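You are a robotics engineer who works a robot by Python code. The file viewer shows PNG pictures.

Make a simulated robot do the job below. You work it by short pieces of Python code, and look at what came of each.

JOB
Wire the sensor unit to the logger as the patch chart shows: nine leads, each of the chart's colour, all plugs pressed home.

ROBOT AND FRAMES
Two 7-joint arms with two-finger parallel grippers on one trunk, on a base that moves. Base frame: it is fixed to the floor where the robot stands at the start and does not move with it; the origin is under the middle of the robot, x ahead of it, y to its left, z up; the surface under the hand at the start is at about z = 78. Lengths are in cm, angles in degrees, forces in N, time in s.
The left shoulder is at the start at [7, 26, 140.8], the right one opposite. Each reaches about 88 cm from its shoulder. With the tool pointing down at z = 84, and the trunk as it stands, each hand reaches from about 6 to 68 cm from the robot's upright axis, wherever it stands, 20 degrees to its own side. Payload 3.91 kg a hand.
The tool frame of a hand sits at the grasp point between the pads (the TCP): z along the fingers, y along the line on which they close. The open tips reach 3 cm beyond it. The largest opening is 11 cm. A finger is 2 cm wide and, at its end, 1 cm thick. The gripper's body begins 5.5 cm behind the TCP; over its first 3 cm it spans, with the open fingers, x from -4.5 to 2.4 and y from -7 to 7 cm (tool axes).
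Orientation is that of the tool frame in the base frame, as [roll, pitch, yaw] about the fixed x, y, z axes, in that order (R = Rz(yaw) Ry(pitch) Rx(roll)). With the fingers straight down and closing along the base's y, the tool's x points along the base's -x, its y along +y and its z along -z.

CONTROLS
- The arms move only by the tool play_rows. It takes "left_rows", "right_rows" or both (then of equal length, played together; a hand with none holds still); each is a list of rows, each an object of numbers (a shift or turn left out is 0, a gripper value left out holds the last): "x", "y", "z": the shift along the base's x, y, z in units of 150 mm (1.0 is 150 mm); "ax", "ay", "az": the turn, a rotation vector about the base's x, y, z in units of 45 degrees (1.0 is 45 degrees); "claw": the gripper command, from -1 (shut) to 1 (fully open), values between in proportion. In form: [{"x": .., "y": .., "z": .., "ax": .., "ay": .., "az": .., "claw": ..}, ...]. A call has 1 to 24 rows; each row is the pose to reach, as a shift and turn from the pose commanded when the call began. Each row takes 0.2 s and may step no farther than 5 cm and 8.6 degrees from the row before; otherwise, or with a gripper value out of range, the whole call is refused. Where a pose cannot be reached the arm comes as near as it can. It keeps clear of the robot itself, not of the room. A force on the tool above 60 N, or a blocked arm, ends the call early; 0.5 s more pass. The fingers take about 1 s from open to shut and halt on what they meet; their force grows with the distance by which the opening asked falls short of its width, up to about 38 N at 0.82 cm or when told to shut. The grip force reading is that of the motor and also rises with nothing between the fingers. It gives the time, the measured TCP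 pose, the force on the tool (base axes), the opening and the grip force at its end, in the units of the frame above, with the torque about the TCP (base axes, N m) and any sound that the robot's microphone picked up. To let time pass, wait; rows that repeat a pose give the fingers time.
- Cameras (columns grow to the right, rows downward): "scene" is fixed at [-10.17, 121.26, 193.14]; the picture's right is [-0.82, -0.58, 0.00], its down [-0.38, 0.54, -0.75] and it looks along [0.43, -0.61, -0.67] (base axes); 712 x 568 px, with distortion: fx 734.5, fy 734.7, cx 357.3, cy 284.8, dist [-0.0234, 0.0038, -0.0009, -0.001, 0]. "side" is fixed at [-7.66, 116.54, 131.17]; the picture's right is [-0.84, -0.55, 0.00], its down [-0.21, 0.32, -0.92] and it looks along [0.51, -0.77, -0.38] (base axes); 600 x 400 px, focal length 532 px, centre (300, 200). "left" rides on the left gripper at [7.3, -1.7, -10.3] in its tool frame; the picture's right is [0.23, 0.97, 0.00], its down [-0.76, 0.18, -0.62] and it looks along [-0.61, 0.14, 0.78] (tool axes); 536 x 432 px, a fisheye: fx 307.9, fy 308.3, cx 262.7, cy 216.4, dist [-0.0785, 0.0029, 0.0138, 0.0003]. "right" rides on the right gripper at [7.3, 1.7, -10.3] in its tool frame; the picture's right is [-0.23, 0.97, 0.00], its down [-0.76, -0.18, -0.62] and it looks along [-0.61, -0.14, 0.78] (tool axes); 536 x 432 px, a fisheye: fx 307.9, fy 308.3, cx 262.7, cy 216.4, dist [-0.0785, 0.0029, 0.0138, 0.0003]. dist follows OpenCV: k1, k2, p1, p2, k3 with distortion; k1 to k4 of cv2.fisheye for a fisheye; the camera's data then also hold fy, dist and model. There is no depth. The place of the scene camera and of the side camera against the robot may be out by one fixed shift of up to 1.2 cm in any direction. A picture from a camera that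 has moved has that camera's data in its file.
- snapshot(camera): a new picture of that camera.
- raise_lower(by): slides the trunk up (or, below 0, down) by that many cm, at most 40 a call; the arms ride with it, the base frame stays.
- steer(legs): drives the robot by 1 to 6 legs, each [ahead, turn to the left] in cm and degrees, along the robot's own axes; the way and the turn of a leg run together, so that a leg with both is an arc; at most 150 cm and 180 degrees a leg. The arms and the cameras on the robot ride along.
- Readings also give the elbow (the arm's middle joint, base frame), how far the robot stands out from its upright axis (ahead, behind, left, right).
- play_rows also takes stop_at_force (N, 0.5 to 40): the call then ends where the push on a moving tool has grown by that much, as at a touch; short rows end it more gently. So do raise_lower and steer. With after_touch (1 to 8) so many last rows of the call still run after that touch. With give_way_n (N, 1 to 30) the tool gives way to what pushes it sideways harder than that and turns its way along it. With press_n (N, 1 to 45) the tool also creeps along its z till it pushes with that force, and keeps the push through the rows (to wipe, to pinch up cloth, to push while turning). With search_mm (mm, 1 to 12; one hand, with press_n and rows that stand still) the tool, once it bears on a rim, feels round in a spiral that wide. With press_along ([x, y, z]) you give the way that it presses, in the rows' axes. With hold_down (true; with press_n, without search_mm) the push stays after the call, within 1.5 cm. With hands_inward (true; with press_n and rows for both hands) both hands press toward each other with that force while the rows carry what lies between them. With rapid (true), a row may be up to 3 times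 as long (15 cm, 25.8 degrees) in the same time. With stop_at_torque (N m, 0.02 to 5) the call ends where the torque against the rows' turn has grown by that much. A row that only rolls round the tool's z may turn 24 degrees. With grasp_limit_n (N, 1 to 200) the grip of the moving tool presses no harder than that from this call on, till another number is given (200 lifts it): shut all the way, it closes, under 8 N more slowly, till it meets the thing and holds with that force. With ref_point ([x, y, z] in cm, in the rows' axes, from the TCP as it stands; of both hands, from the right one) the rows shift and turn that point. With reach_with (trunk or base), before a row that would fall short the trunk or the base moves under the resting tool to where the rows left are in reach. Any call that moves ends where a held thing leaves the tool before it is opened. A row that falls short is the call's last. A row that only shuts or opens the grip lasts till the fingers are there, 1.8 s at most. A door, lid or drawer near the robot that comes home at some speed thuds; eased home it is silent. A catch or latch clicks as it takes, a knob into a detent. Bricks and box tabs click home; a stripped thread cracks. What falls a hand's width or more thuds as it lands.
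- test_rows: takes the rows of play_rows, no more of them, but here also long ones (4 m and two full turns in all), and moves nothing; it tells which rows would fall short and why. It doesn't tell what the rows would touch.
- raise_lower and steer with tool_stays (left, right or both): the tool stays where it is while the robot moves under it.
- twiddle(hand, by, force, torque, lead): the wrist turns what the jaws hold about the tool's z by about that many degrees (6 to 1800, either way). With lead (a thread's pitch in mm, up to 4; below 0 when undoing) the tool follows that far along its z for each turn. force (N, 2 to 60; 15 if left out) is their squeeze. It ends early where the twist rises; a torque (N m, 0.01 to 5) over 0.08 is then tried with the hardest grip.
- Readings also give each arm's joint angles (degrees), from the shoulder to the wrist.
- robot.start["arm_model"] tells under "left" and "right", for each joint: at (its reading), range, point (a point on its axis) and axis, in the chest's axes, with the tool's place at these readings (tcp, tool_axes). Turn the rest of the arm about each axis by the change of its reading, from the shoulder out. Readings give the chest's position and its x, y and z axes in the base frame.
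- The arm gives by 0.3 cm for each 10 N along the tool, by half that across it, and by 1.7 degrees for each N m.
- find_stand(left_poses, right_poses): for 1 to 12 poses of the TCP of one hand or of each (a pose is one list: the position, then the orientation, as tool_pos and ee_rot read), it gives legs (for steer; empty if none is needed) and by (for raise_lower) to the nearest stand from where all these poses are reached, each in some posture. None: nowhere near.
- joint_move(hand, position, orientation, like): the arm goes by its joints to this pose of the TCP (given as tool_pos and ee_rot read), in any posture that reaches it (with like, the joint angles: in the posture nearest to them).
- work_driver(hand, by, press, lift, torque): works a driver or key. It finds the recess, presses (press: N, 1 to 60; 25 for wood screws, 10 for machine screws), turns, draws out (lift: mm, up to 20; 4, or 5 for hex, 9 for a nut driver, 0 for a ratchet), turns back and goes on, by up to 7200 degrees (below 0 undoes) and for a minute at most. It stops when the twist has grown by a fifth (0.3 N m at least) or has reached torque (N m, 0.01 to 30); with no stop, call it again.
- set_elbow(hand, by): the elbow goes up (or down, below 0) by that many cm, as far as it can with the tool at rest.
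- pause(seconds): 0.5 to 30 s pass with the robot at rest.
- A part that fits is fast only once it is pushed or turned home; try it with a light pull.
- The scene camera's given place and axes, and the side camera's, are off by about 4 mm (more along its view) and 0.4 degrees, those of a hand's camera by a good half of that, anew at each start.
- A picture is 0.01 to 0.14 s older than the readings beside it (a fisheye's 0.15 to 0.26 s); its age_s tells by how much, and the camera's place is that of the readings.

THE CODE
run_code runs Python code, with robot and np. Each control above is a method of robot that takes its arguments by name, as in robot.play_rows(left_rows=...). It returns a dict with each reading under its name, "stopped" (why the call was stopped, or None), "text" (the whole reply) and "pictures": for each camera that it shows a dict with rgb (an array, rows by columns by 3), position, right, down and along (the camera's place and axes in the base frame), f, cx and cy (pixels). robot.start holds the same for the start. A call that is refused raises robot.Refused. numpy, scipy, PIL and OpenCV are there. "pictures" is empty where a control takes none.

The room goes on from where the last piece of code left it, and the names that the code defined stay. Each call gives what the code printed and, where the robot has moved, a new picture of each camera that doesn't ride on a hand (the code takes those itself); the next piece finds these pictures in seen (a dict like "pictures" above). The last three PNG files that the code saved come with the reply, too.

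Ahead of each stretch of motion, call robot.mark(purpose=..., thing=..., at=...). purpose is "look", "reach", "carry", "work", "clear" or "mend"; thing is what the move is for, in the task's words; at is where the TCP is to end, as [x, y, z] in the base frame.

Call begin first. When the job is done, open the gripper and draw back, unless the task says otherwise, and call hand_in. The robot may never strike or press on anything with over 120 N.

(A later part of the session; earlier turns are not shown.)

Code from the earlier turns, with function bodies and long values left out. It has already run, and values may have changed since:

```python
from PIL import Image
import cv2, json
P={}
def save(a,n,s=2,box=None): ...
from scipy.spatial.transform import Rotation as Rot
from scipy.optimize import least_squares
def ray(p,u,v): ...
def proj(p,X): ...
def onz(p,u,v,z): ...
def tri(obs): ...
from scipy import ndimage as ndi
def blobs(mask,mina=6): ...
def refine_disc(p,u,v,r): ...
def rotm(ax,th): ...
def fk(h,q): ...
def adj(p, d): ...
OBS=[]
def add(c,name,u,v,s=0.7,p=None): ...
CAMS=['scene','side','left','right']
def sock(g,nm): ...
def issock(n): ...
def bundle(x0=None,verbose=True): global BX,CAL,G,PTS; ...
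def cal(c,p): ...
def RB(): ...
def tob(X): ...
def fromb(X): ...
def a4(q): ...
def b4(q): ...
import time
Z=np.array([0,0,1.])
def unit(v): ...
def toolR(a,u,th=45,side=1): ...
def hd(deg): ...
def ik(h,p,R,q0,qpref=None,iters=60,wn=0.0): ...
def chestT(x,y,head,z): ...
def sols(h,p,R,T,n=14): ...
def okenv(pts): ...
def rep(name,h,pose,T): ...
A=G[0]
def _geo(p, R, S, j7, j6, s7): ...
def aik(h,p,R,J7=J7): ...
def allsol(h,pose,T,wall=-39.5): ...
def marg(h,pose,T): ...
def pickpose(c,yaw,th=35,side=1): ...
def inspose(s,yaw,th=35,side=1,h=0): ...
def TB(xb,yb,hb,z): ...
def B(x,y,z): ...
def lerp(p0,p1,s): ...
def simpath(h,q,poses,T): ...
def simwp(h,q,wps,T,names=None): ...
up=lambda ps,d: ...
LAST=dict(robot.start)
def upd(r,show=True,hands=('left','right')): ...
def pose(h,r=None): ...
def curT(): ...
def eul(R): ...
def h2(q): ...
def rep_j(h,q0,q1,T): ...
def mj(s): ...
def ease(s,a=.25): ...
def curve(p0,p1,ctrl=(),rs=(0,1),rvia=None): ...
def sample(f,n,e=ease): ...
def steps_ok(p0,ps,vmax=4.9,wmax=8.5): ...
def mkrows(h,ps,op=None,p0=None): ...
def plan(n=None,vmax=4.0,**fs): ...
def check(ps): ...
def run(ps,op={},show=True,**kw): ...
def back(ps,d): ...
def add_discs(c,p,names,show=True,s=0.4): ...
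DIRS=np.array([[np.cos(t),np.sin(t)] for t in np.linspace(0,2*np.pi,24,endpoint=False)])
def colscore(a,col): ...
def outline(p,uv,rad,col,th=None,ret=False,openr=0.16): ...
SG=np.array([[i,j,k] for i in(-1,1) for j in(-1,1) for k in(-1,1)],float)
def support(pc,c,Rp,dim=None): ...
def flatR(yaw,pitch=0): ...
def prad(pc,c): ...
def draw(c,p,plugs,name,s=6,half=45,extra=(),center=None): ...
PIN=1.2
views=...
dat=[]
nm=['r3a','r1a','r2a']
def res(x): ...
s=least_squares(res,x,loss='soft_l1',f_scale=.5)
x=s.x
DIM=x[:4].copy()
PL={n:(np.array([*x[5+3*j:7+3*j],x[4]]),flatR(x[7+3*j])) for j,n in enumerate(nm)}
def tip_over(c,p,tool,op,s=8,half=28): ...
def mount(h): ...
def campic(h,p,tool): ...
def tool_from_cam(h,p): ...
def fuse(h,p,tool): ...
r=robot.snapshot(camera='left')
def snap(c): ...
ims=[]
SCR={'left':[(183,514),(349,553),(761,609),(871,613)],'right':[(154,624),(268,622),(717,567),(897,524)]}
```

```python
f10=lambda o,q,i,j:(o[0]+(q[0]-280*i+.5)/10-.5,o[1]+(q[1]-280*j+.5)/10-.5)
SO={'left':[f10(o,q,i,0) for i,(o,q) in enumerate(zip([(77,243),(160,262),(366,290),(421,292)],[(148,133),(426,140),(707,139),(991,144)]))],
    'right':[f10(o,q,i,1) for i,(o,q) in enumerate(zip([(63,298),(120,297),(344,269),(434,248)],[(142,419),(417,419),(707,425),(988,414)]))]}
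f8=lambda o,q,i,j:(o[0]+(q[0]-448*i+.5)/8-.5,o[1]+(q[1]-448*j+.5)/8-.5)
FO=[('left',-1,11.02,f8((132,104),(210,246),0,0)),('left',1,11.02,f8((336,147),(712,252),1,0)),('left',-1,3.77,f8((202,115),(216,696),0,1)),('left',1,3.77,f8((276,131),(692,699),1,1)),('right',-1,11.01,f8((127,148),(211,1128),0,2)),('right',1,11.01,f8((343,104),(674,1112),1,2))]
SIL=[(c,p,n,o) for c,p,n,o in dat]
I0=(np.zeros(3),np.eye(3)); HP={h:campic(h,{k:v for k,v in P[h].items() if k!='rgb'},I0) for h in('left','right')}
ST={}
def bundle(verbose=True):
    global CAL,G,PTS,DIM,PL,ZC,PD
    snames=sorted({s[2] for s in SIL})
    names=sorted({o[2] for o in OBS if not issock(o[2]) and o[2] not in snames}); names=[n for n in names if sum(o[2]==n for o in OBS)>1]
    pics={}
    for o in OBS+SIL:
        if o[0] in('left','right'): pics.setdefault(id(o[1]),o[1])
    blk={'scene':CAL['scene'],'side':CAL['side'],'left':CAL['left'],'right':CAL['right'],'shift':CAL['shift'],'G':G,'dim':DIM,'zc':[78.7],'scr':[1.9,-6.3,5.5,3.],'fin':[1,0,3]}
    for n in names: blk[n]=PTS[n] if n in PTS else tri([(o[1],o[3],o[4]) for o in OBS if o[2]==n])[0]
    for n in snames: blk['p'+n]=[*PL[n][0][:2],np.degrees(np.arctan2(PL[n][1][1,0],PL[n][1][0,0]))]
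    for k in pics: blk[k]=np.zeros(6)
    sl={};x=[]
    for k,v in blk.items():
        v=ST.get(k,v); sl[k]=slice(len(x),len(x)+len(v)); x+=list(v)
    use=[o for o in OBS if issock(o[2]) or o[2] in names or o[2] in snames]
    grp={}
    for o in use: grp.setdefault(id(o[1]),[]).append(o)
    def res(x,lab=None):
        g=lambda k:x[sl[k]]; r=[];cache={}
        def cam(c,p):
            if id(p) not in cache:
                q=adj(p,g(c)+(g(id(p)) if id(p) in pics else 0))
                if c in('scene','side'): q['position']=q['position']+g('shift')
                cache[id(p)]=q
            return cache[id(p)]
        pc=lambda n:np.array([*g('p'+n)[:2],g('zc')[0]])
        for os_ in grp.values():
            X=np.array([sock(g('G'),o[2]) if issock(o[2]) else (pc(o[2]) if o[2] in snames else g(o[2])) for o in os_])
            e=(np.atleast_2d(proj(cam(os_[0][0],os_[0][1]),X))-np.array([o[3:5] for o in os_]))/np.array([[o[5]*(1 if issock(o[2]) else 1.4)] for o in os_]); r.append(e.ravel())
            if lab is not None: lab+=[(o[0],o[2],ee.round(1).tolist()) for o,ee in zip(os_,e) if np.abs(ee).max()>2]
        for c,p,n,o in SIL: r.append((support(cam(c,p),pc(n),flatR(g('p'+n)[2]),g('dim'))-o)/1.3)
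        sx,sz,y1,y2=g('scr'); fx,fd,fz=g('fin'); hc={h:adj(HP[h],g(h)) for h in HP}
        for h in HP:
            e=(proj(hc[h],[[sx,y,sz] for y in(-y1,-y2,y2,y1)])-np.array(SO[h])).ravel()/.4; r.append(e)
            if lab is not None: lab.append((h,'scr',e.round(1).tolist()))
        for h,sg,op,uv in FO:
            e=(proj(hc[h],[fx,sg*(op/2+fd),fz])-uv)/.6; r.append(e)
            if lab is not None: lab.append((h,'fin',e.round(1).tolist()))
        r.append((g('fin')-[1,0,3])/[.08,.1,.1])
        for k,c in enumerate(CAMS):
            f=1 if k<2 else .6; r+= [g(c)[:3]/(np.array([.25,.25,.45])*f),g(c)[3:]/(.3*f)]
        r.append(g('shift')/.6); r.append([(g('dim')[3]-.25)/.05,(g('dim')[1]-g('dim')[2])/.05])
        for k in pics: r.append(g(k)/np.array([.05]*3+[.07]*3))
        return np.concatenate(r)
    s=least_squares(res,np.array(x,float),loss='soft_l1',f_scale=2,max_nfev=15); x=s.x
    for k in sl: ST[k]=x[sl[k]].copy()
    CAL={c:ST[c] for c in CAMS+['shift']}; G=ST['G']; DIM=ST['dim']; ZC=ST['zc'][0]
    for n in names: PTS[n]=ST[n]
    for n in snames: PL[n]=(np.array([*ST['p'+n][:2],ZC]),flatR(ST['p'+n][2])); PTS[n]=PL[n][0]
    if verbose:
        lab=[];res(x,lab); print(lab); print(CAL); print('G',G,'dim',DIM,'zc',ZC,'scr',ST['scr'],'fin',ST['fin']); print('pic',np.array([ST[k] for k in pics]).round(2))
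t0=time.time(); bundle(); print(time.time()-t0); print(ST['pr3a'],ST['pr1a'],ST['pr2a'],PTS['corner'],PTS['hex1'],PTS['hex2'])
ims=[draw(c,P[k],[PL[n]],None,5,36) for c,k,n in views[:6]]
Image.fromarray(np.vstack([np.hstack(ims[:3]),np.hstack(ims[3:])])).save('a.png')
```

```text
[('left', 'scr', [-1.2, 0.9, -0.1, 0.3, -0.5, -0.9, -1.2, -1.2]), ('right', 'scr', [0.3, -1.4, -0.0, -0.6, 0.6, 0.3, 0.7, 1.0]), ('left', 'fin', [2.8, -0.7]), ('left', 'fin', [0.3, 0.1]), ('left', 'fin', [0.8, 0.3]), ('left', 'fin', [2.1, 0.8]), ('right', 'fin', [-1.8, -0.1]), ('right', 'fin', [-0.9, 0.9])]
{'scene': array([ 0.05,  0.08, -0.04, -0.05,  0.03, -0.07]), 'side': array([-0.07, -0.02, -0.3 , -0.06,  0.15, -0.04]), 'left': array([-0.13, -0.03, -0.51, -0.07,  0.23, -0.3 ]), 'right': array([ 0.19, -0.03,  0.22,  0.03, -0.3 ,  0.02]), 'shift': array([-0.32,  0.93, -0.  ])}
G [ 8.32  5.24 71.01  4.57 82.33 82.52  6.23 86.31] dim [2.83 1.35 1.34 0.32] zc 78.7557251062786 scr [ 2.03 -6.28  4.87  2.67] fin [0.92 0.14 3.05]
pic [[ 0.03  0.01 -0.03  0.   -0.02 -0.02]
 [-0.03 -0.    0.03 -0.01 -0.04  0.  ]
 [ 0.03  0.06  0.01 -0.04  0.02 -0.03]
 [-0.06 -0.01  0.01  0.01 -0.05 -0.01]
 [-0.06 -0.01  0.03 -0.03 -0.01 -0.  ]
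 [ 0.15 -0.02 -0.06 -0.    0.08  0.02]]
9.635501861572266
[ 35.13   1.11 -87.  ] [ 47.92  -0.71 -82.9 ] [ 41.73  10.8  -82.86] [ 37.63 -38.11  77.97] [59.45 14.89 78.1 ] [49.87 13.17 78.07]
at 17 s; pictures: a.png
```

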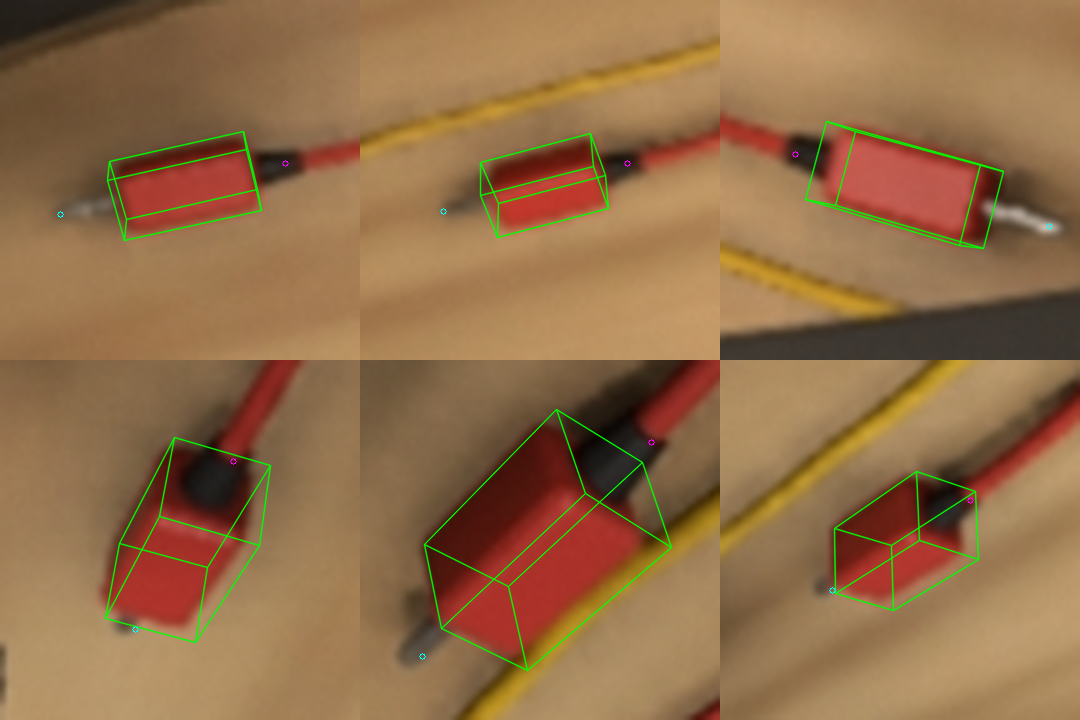

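```python
TZ=78.0; PIN=1.3
def pickpose(c,yaw,th=35,side=-1,gap=.35):
    a=hd(yaw); t=np.radians(th); hz=3*np.cos(t)+np.sin(t)+.15; off=np.cos(t)+3*np.sin(t)+gap-1.4
    return np.array([c[0],c[1],TZ+hz])-off*a, toolR(a,Z,th,side)
def fit_flat(c,p,c0,yaw0,col,name=None,**kw):
    pc=cal(c,p); x=np.array([c0[0],c0[1],yaw0])
    for it in range(2):
        cc=np.array([x[0],x[1],78.72]); o=outline(p,proj(pc,cc),prad(pc,cc),col,**kw)
        s=least_squares(lambda x:np.r_[support(pc,np.array([x[0],x[1],78.72]),flatR(x[2]))-o,(x[2]-yaw0)/8],x,loss='soft_l1',f_scale=.6); x=s.x
    cc=np.array([x[0],x[1],78.72]); print('flat',tob(cc),'yawB %.1f'%(x[2]-A),'res %.2f'%np.abs(s.fun).mean())
    if name: draw(c,p,[(cc,flatR(x[2]))],name,7,45)
    return cc,x[2]
def mkrows(h,ps,op=None,p0=None):
    p0=p0 or OWN.get(h) or pose(h); rows=[]
    for i,(p,R) in enumerate(ps):
        d=(p-p0[0])/15; w=np.degrees(Rot.from_matrix(R@p0[1].T).as_rotvec())/45
        r=dict(x=d[0],y=d[1],z=d[2],ax=w[0],ay=w[1],az=w[2]); r={k:float(v) for k,v in r.items()}
        if op is not None:
            o=op[i] if hasattr(op,'__len__') else op
            if o is not None: r['claw']=float(np.clip(o/5.5-1,-1,1))
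        rows.append(r)
    return rows
OWN={}
def snap(c):
    p=robot.snapshot(camera=c)['pictures'][c]
    if c in('left','right'): fuse(c,p,pose(c)); OWN[c]=p['own']
    return p
def run(ps,op={},show=True,**kw):
    rows={h+'_rows':mkrows(h,ps[h],op.get(h)) for h in ps}
    r=robot.play_rows(**rows,**kw); OWN.clear()
    return upd(r,show,tuple(ps))
def here(h): return OWN.get(h) or pose(h)
def grasp(h,g,n=6,ctrl=None):
    p0=here(h); ps=sample(curve(p0,g,[back(g,3)[0]] if ctrl is None else ctrl,rs=(0,.7)),n)
    return run({h:ps+[g,g]},{h:[None]*(n+1)+[0]})
OWN['left']=P['left2']['own']
cc,yw=fit_flat('left',P['left2'],PTS['r3a'],-87,'r')
g=pickpose(cc,yw)
grasp('left',g)
print(tob(g[0]))
p=P['left3']=snap('left'); save(p['rgb'],'l.png'); draw('left',p,[(cc,flatR(yw))],'a.png',7,55)
```

```text
flat [34.78 -4.19 78.72] yawB -94.7 res 0.90
t 19.6 stopped None chest [  4.25  10.73 127.81]
  left posB [34.98 -2.78 81.22] rot [179.9, 35.0, 93.6] F [0.2, 0.6, 1.6] open 1.26 gf 37.7 q [  59.    7. -107.  104.  -35.  -33.   75.] elbB [ 46.  35. 108.]
  extra {'left_mean force': [-0.09, -0.17, 0.36], 'right_mean force': [0.04, -0.14, -0.01], "left joints allow a turn about the tool's z of": [270.0, -130.0]}
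[34.91 -2.7  81.18]
at 20 s; pictures: scene, side, l.png, a.png
```

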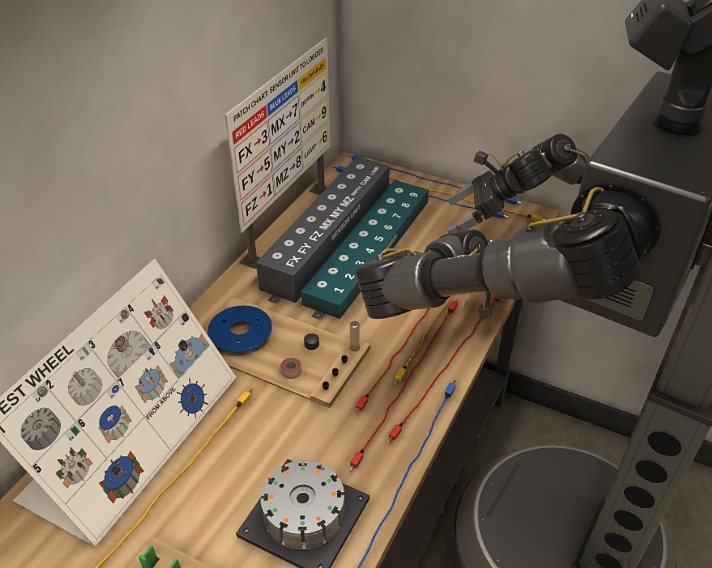

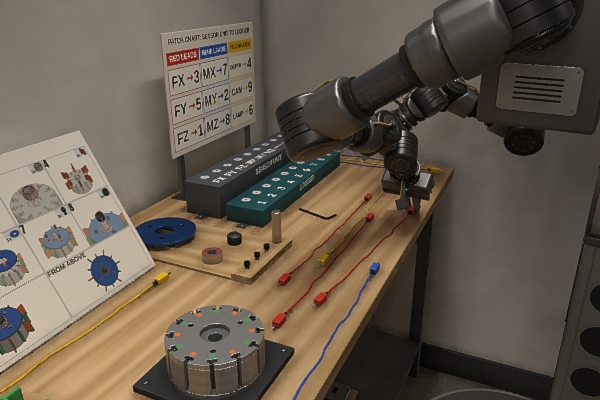

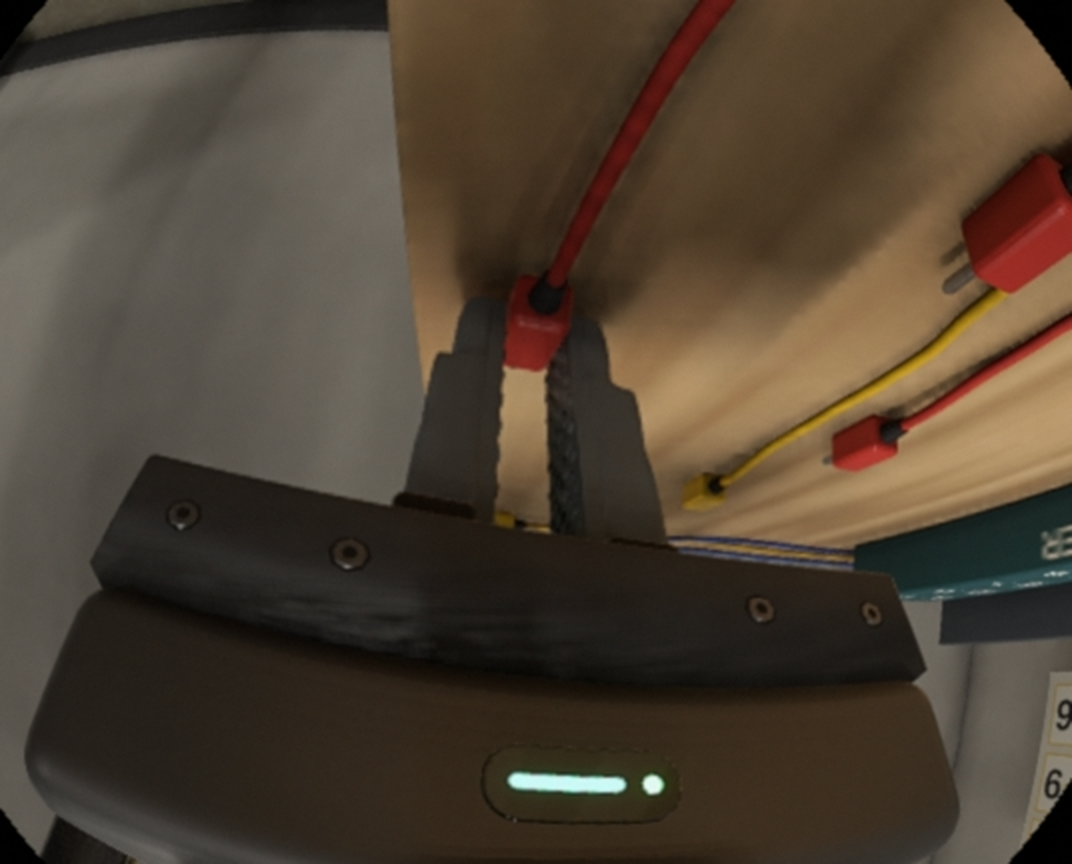

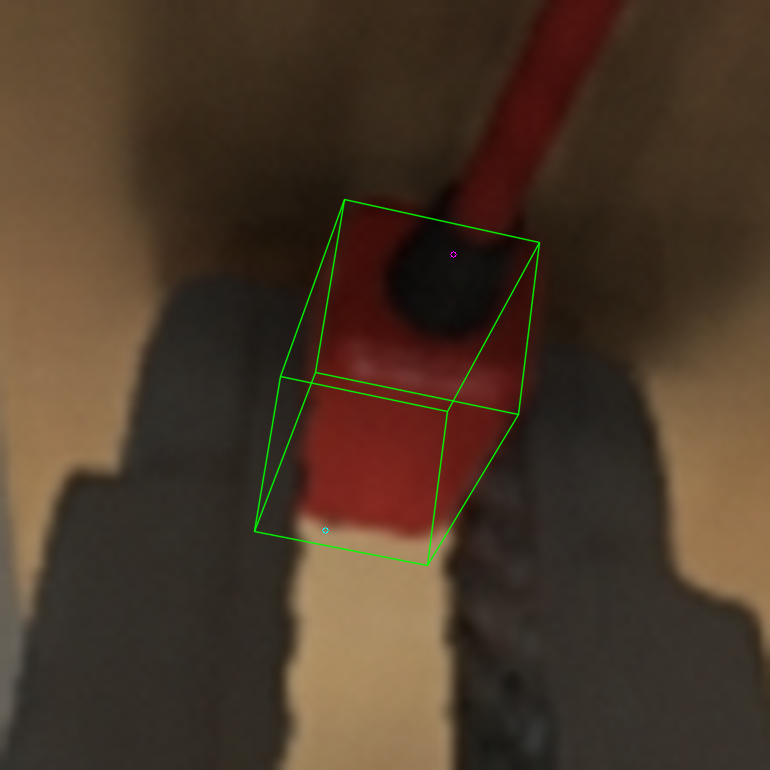

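```python
T=curT()
for z in (128,132):
  for th in (35,50,65):
    print(z,th,[(yw,[int(marg('left',(B(x,y,z),toolR(hd(A+yw),Z,th,-1)),T)) for x,y in((41,8),(48,4),(56,-2))]) for yw in(-110,-90,-70,-50)])
top1=(B(42,8,130),toolR(hd(A-85),Z,55,-1))
ps=plan(n=22,left=curve(here('left'),top1,[B(35,0,98),B(38,8,115)])); check(ps)
```

```text
128 35 [(-110, [21, 38, 30]), (-90, [14, 31, 33]), (-70, [6, 25, 32]), (-50, [-1, 10, 23])]
128 50 [(-110, [18, 35, 38]), (-90, [8, 25, 41]), (-70, [2, 16, 37]), (-50, [-1, -1, 22])]
128 65 [(-110, [15, 32, 43]), (-90, [4, 20, 41]), (-70, [-1, 10, 31]), (-50, [-1, 5, 25])]
132 35 [(-110, [26, 40, 28]), (-90, [19, 34, 32]), (-70, [14, 29, 31]), (-50, [-1, 11, 25])]
132 50 [(-110, [21, 38, 37]), (-90, [-1, 28, 40]), (-70, [5, 20, 39]), (-50, [-1, 5, 22])]
132 65 [(-110, [17, 35, 43]), (-90, [6, 22, 43]), (-70, [-1, -1, 33]), (-50, [-1, 5, 24])]
sim left 22 q [113.  36. -75. 136. -46.   3. 129.] err 0.0 marg 0 elb [ 45.  52. 141.] minY 8 minZ 107
test: every row is in reach
at 20 s; pictures: scene, side
```

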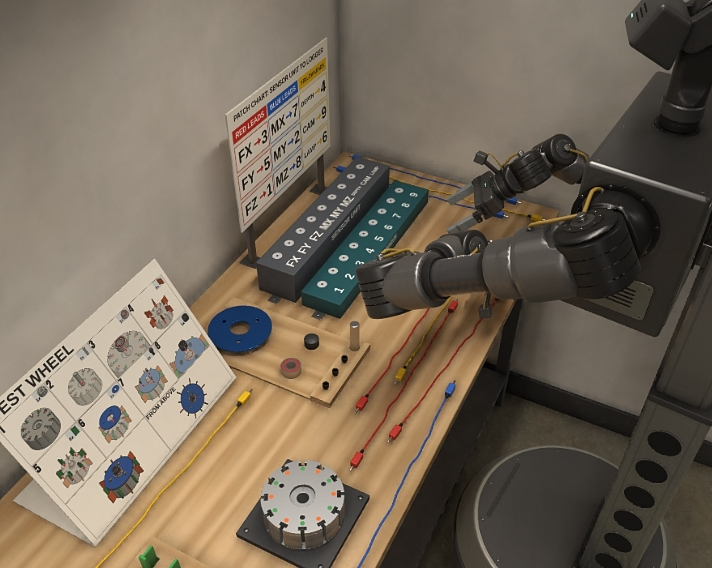

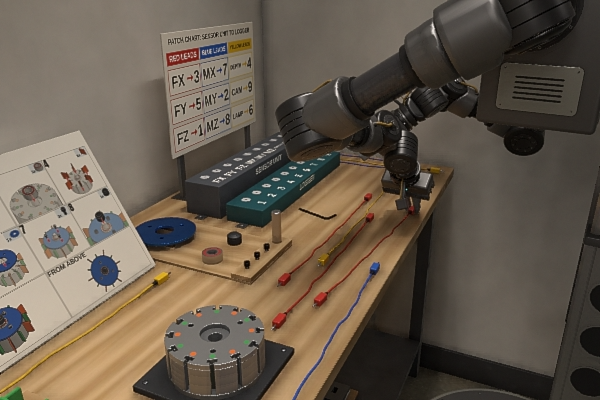

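```python
top1=(B(43,8,131),toolR(hd(A-105),Z,40,-1))
ps={'left':sample(curve(here('left'),top1,[B(36,0,100),B(42,9,120)]),24,lambda s:ease(s,.3))}
print(steps_ok(here('left'),ps['left']))
if check(ps):
    robot.mark(purpose='carry',thing='red lead',at=top1[0].tolist())
    run(ps)
    ims=[]
    for i in range(6):
        r=robot.snapshot(camera='side'); ims.append(r['pictures']['side']['rgb'][120:300,300:420]); print(r['text'][:100])
    save(np.hstack(ims),'a.png',2)
    p=snap('left'); save(p['rgb'],'l.png')
```

```text
True
sim left 24 q [115.  29. -74. 119. -57.  31. 106.] err 0.0 marg 11 elb [ 46.  48. 143.] minY 8 minZ 107
test: every row is in reach
t 24.9 stopped None chest [  4.24  10.81 127.61]
  left posB [ 42.92   8.1  130.93] rot [179.9, 40.2, 83.0] F [-0.5, -0.7, -0.1] open 1.25 gf 38.6 q [116.  29. -74. 119. -57.  31. 106.] elbB [ 46.  48. 143.]
  extra {"left joints allow a turn about the tool's z of": [280.0, -60.0]}
taken
taken
taken
taken
taken
taken
at 27 s; pictures: scene, side, a.png, l.png
```

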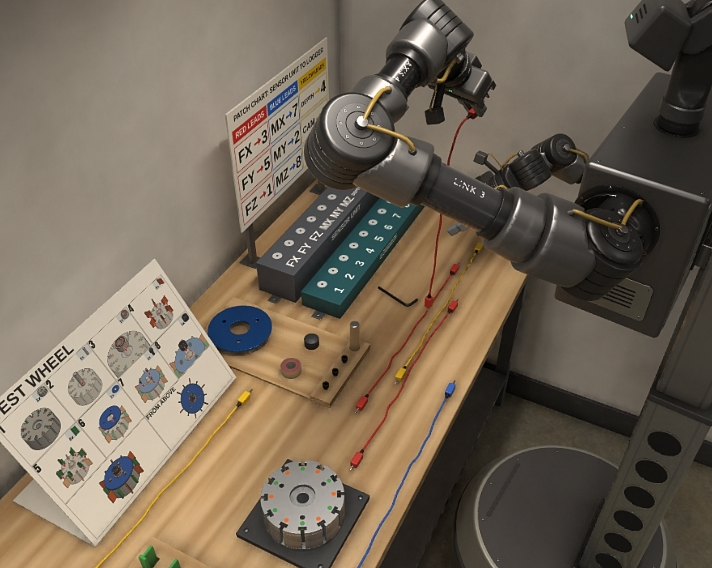

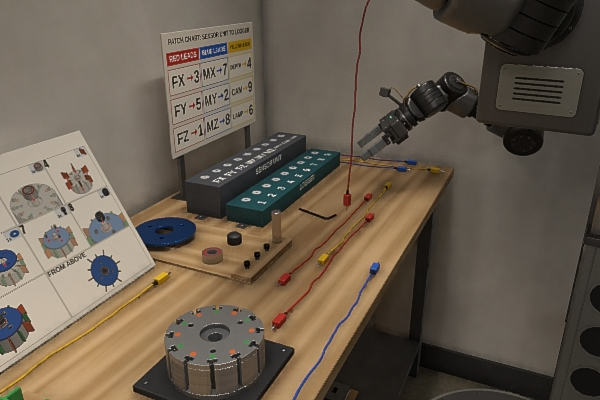

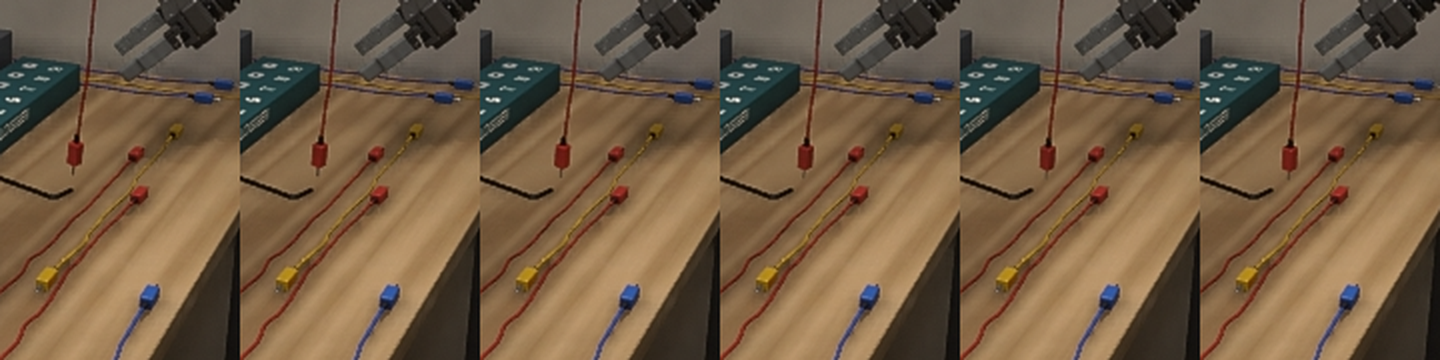

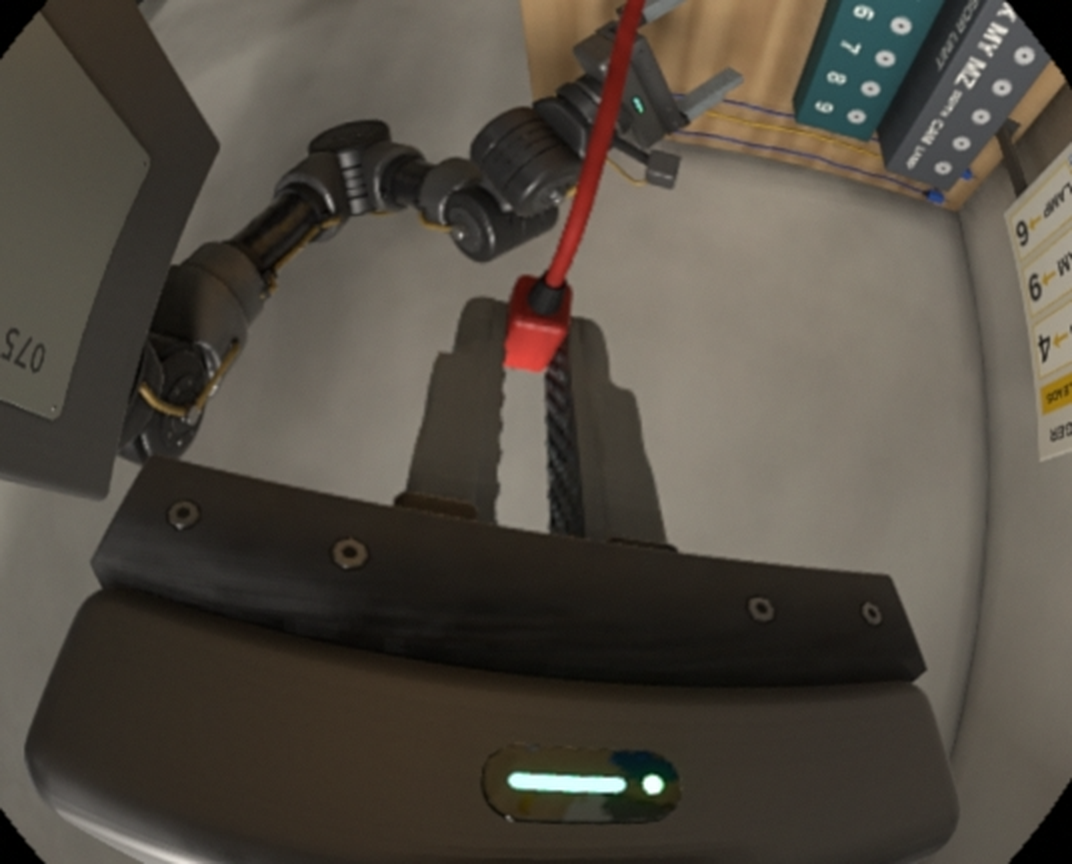

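```python
def cen(p,uv,rad,col):
    o=outline(p,uv,rad,col); return np.array([(o[0]-o[12])/2,(o[6]-o[18])/2])
ps_=snap('side'); pc_=snap('scene'); a=cen(ps_,(347,199),7,'r'); b=cen(pc_,(428,301),6,'r'); print(a,b)
X,e=tri([(cal('side',ps_),*a),(cal('scene',pc_),*b)]); print(tob(X),e)
for i in range(14):
    p=snap('side'); print(cen(p,a,7,'r').round(1),end=' ')
p=snap('right'); save(p['rgb'],'r.png'); print(proj(cal('right',p),X)*2)
```

```text
[349.5  199.38] [430.75 302.38]
[45.09 13.58 86.2 ] [0.02, 0.02]
[349.5 199.4] [349.5 199.4] [349.5 199.4] [349.5 199.4] [349.5 199.4] [349.5 199.4] [349.5 199.4] [349.5 199.4] [349.5 199.4] [349.5 199.4] [349.5 199.4] [349.5 199.4] [349.5 199.4] [349.5 199.4] [ 16.44 424.03]
at 29 s; pictures: r.png
```

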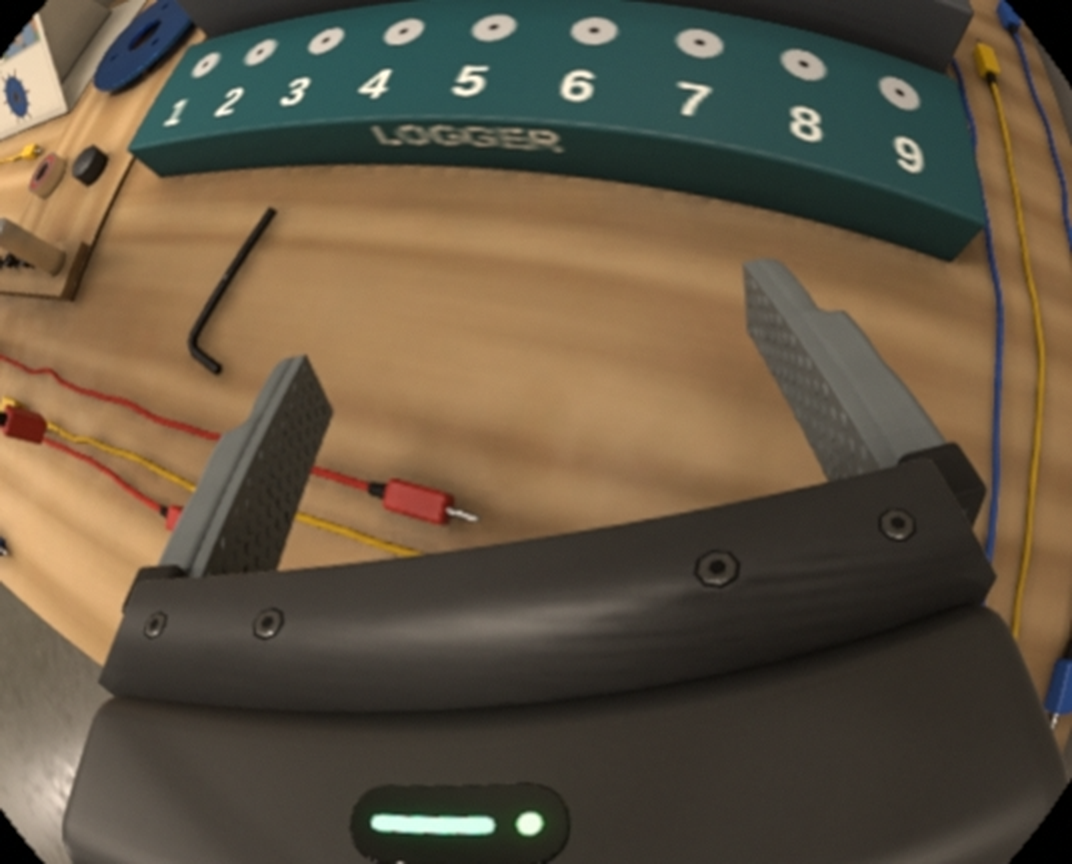

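```python
p0=here('left'); top2=(p0[0]+B(58,-5,87)-X,p0[1])
ps={'left':sample(curve(p0,top2),15,mj)}
if check(ps):
    robot.mark(purpose='carry',thing='red lead',at=top2[0].tolist())
    run(ps)
    Xh=B(58,-5,87); pp=[]
    for i in range(10):
        p=snap('right'); pp.append(p); print(cen(p,proj(cal('right',p),Xh),prad(p,Xh)*1.3,'r').round(1),end=' ')
    save(p['rgb'],'r.png')
```

```text
sim left 15 q [119.  -4. -92.  62. -56.  43.  81.] err 0.0 marg 19 elb [ 46.  27. 146.] minY 1 minZ 143
test: every row is in reach
t 32.2 stopped None chest [  4.2   10.83 127.62]
  left posB [ 55.92 -10.31 131.78] rot [180.0, 40.1, 83.0] F [-0.9, 0.2, -0.5] open 1.25 gf 38.0 q [119.  -4. -91.  62. -56.  43.  81.] elbB [ 46.  27. 145.]
  extra {"left joints allow a turn about the tool's z of": [310.0, -110.0]}
[178.   97.4] [177.2  95.9] [178.   96.8] [178.   97.5] [178.   96.9] [178.   97.4] [175.1 107.3] [145.2 112.9] [148.1 111.3] [150.6 109.5]
at 36 s; pictures: scene, side, r.png
```

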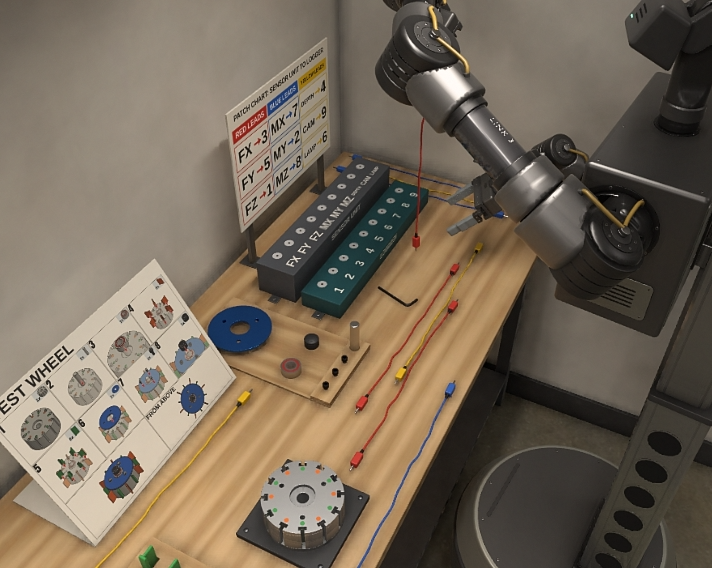

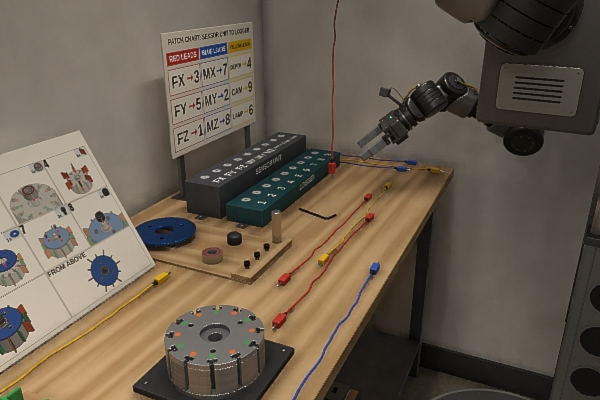

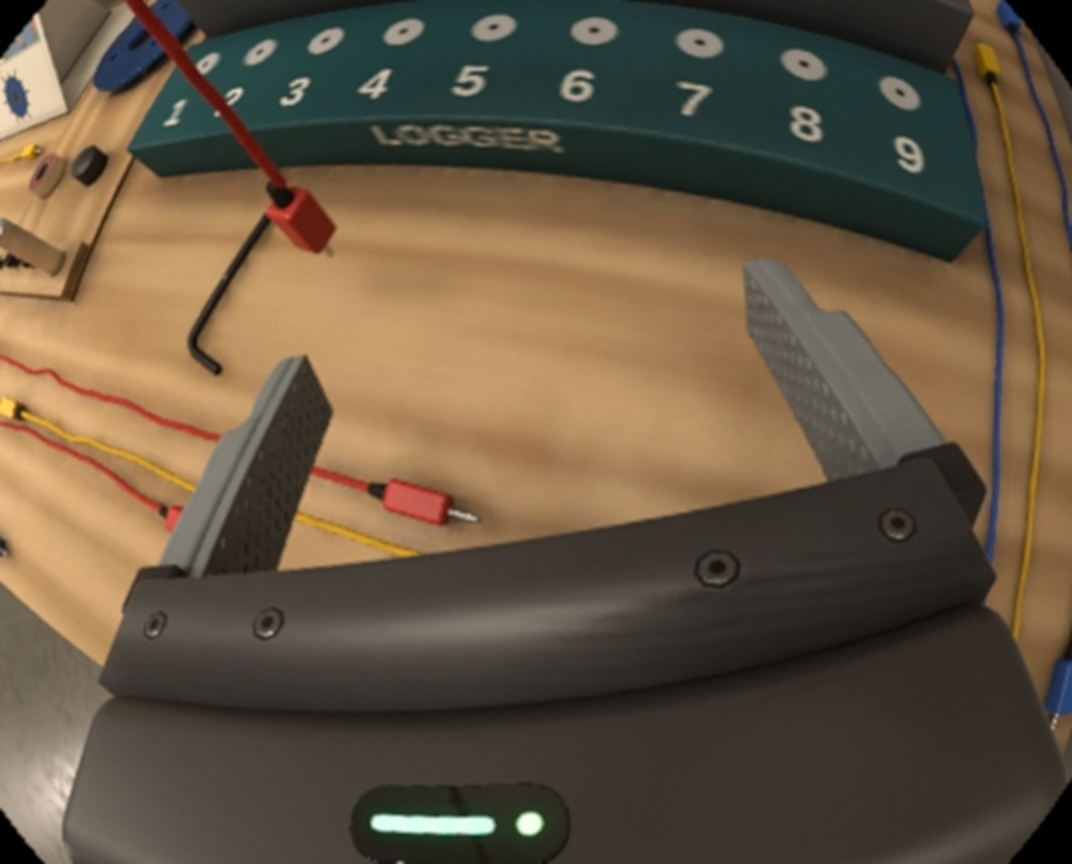

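```python
def hangR(yaw,tx=0,ty=0):
    a=-Z; u=-hd(yaw); R=np.array([a,np.cross(u,a),u]).T
    return Rot.from_rotvec(np.radians([tx,ty,0])).as_matrix()@R
def fit_hang(views,X0,col,name=None,sig_t=3.):
    X=np.array(X0,float)
    for it in range(2):
        dat=[(cal(c,p),outline(p,proj(cal(c,p),X),prad(p,X)*(1.5 if it==0 else 1.1),col),c) for c,p in views]
        def res(x):
            r=[]
            for i,(pc,o,c) in enumerate(dat):
                hand=c in('left','right'); d=x[6+2*i:8+2*i]
                r+=[(support(pc,x[:3],hangR(*x[3:6]))-o+DIRS@d)/(1. if hand else 2.5),d/(.15 if hand and i==0 else .6)]
            return np.concatenate(r+[x[4:6]/sig_t])
        best=min((least_squares(res,np.r_[X,y,0,0,np.zeros(2*len(dat))],loss='soft_l1',f_scale=.7) for y in(0,30,60)),key=lambda s:s.cost); x=best.x; X=x[:3]
    yaw=(x[3]-A+10)%90-10+A
    print('hang',tob(X),'yawB %.1f'%(yaw-A),'tilt',x[4:6],'off',x[6:],'cost %.1f'%best.cost)
    if name: Image.fromarray(np.hstack([draw(c,p,[(X,hangR(*x[3:6]))],None,*((6,36) if c in('left','right') else (12,18))) for c,p in views])).save(name)
    return X,yaw,x[4:6]
uv=(152,108)
for i in range(3):
    upd(robot.pause(seconds=1.5),False); p=snap('right'); uv=cen(p,uv,22,'r'); print(LAST['clock'],uv)
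vw=[('right',snap('right')),('side',snap('side')),('scene',snap('scene'))]
X0,e=tri([(cal('right',vw[0][1]),*uv),(cal('side',vw[1][1]),*cen(vw[1][1],(333,168),7,'r'))]); print(tob(X0),e)
Xh,yh,tl=fit_hang(vw,X0,'r','a.png')
```

```text
38.8 [172.25  98.75]
40.3 [173.12  98.38]
41.8 [173.25  98.5 ]
[56.92 -4.85 86.65] [0.05, 0.05]
hang [56.96 -4.88 86.65] yawB 78.2 tilt [-1.91  0.15] off [ 0.    0.   -0.04  0.1  -0.04  0.02] cost 5.2
at 42 s; pictures: scene, side, a.png
```

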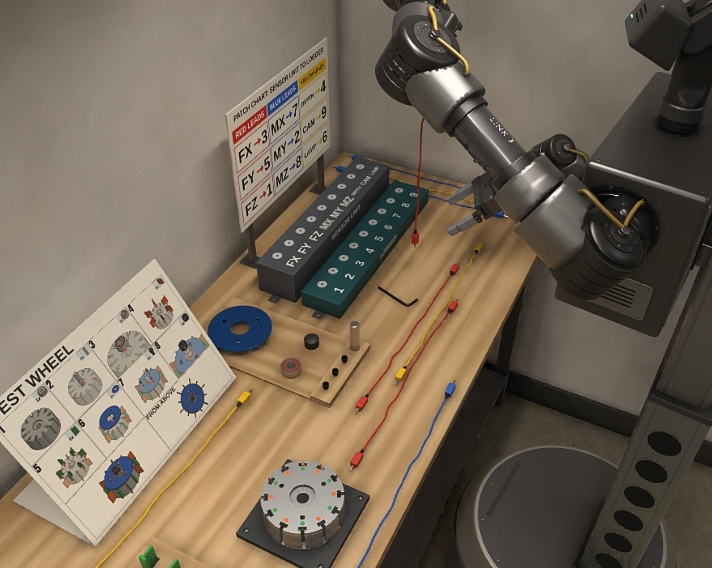

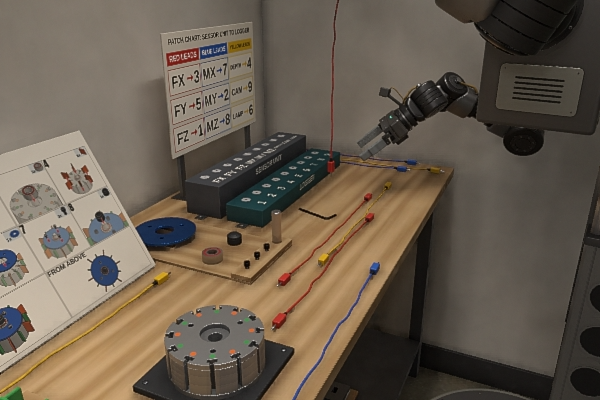

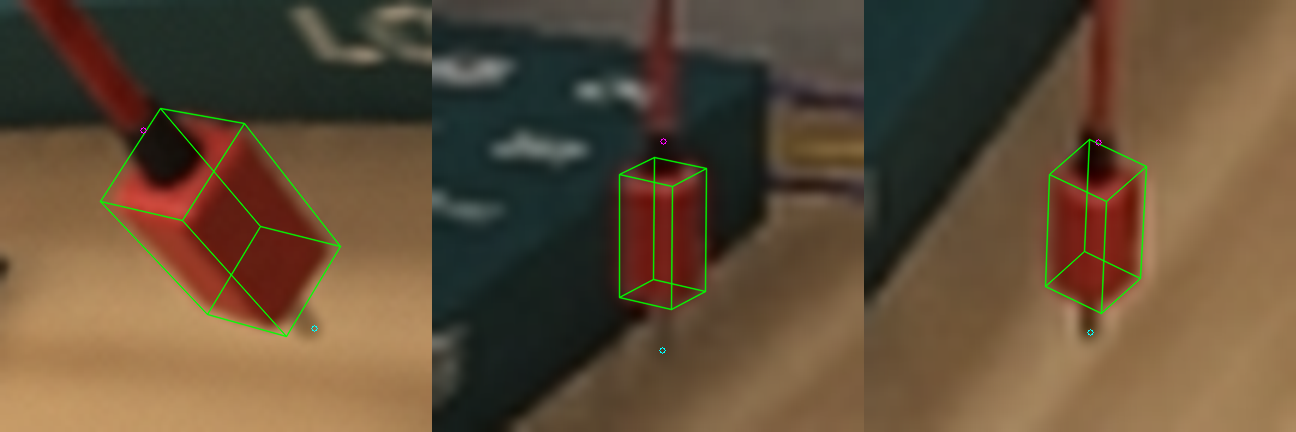

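```python
def holdpose(X,Rp,th=40,side=-1,gap=.4,deep=.25):
    # X plug centre, Rp columns: pin axis, lateral, face toward the hand
    t=np.radians(th); a,u=Rp[:,0],Rp[:,2]
    return X+(3*np.cos(t)+np.sin(t)-.7-deep)*u-(np.cos(t)+3*np.sin(t)+gap-1.4)*a, toolR(a,u,th,side)
for y in (yh,yh-90):
    g=holdpose(Xh,hangR(y,*tl)); pre=back(g,4.5)
    ps=plan(right=curve(here('right'),pre)); ps['right']+=sample(curve(pre,g),4); print(y-A,tob(pre[0])); check(ps)
```

```text
78.19322299137845 [ 55.88 -10.05  91.41]
sim right 13 q [  38.   24.  -30.   81.  -80.  -11. -151.] err 0.0 marg 0 elb [ 30. -32. 102.] minY -36 minZ 94
test: every row is in reach
-11.80677700862155 [51.67 -3.62 91.23]
sim right 10 q [  64.   12. -129.  105.   84.  -97. -134.] err 0.0 marg 0 elb [ 40. -25. 109.] minY -35 minZ 91
test: every row is in reach
at 42 s; pictures: scene, side
```

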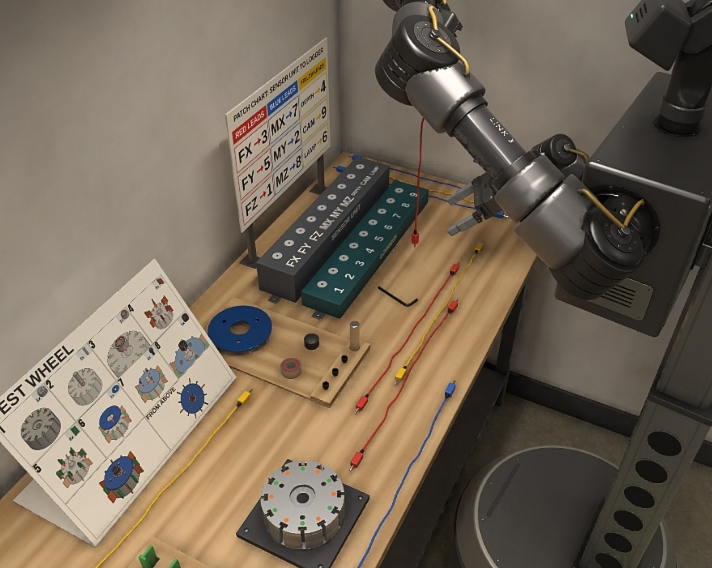

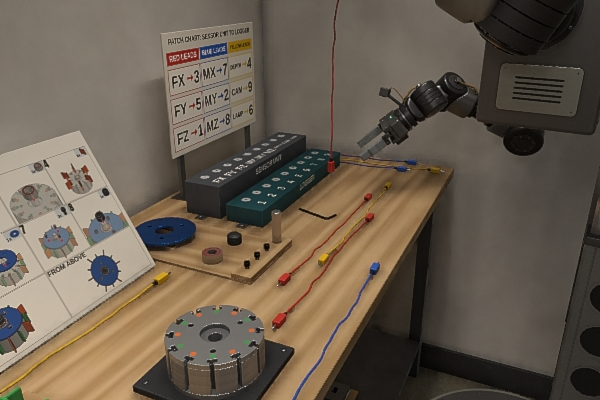

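```python
def about(p0,c,deg):
    def f(s):
        Rz=Rot.from_euler('z',deg*s,degrees=True).as_matrix(); return c+Rz@(p0[0]-c),Rz@p0[1]
    return f
dy=38; g=holdpose(Xh,hangR(yh-90+dy)); pre=back(g,4.5)
ps=plan(n=10,left=about(here('left'),Xh,dy),right=curve(here('right'),pre,[back(g,7)[0]]))
if check(ps):
    robot.mark(purpose='reach',thing='red lead',at=g[0].tolist())
    run(ps,{'right':np.linspace(11,4.2,10)})
    upd(robot.pause(seconds=2),False)
    vw=[('right',snap('right')),('side',snap('side')),('scene',snap('scene'))]
    Xh,yh,tl=fit_hang(vw,Xh,'r','a.png'); save(vw[0][1]['rgb'],'r.png')
```

```text
sim left 10 q [118.  -2. -85.  72. -63.  12. 115.] err 0.0 marg 19 elb [ 46.  28. 146.] minY 2 minZ 145
sim right 10 q [  12.   19.  -18.  121.  -59.  -58. -119.] err 0.0 marg 18 elb [ 17. -28.  93.] minY -33 minZ 93
test: every row is in reach
t 44.2 stopped None chest [  4.2   10.83 127.63]
  left posB [ 59.41 -10.19 131.78] rot [179.8, 40.0, 121.1] F [-1.0, 0.4, -0.6] open 1.25 gf 38.2 q [119.  -2. -86.  73. -62.  12. 116.] elbB [ 46.  28. 146.]
  right posB [52.11 -7.41 91.23] rot [-179.8, -49.9, 34.2] F [0.1, -0.2, -0.2] open 4.19 gf 0.1 q [  12.   20.  -18.  121.  -58.  -58. -118.] elbB [ 18. -29.  93.]
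  extra {"left joints allow a turn about the tool's z of": [330.0, -70.0], "right joints allow a turn about the tool's z of": [300.0, -60.0]}
hang [57.26 -5.23 86.64] yawB 26.6 tilt [0.6  0.57] off [ 0.   -0.    0.04  0.06 -0.01  0.04] cost 8.3
at 46 s; pictures: scene, side, a.png, r.png
```

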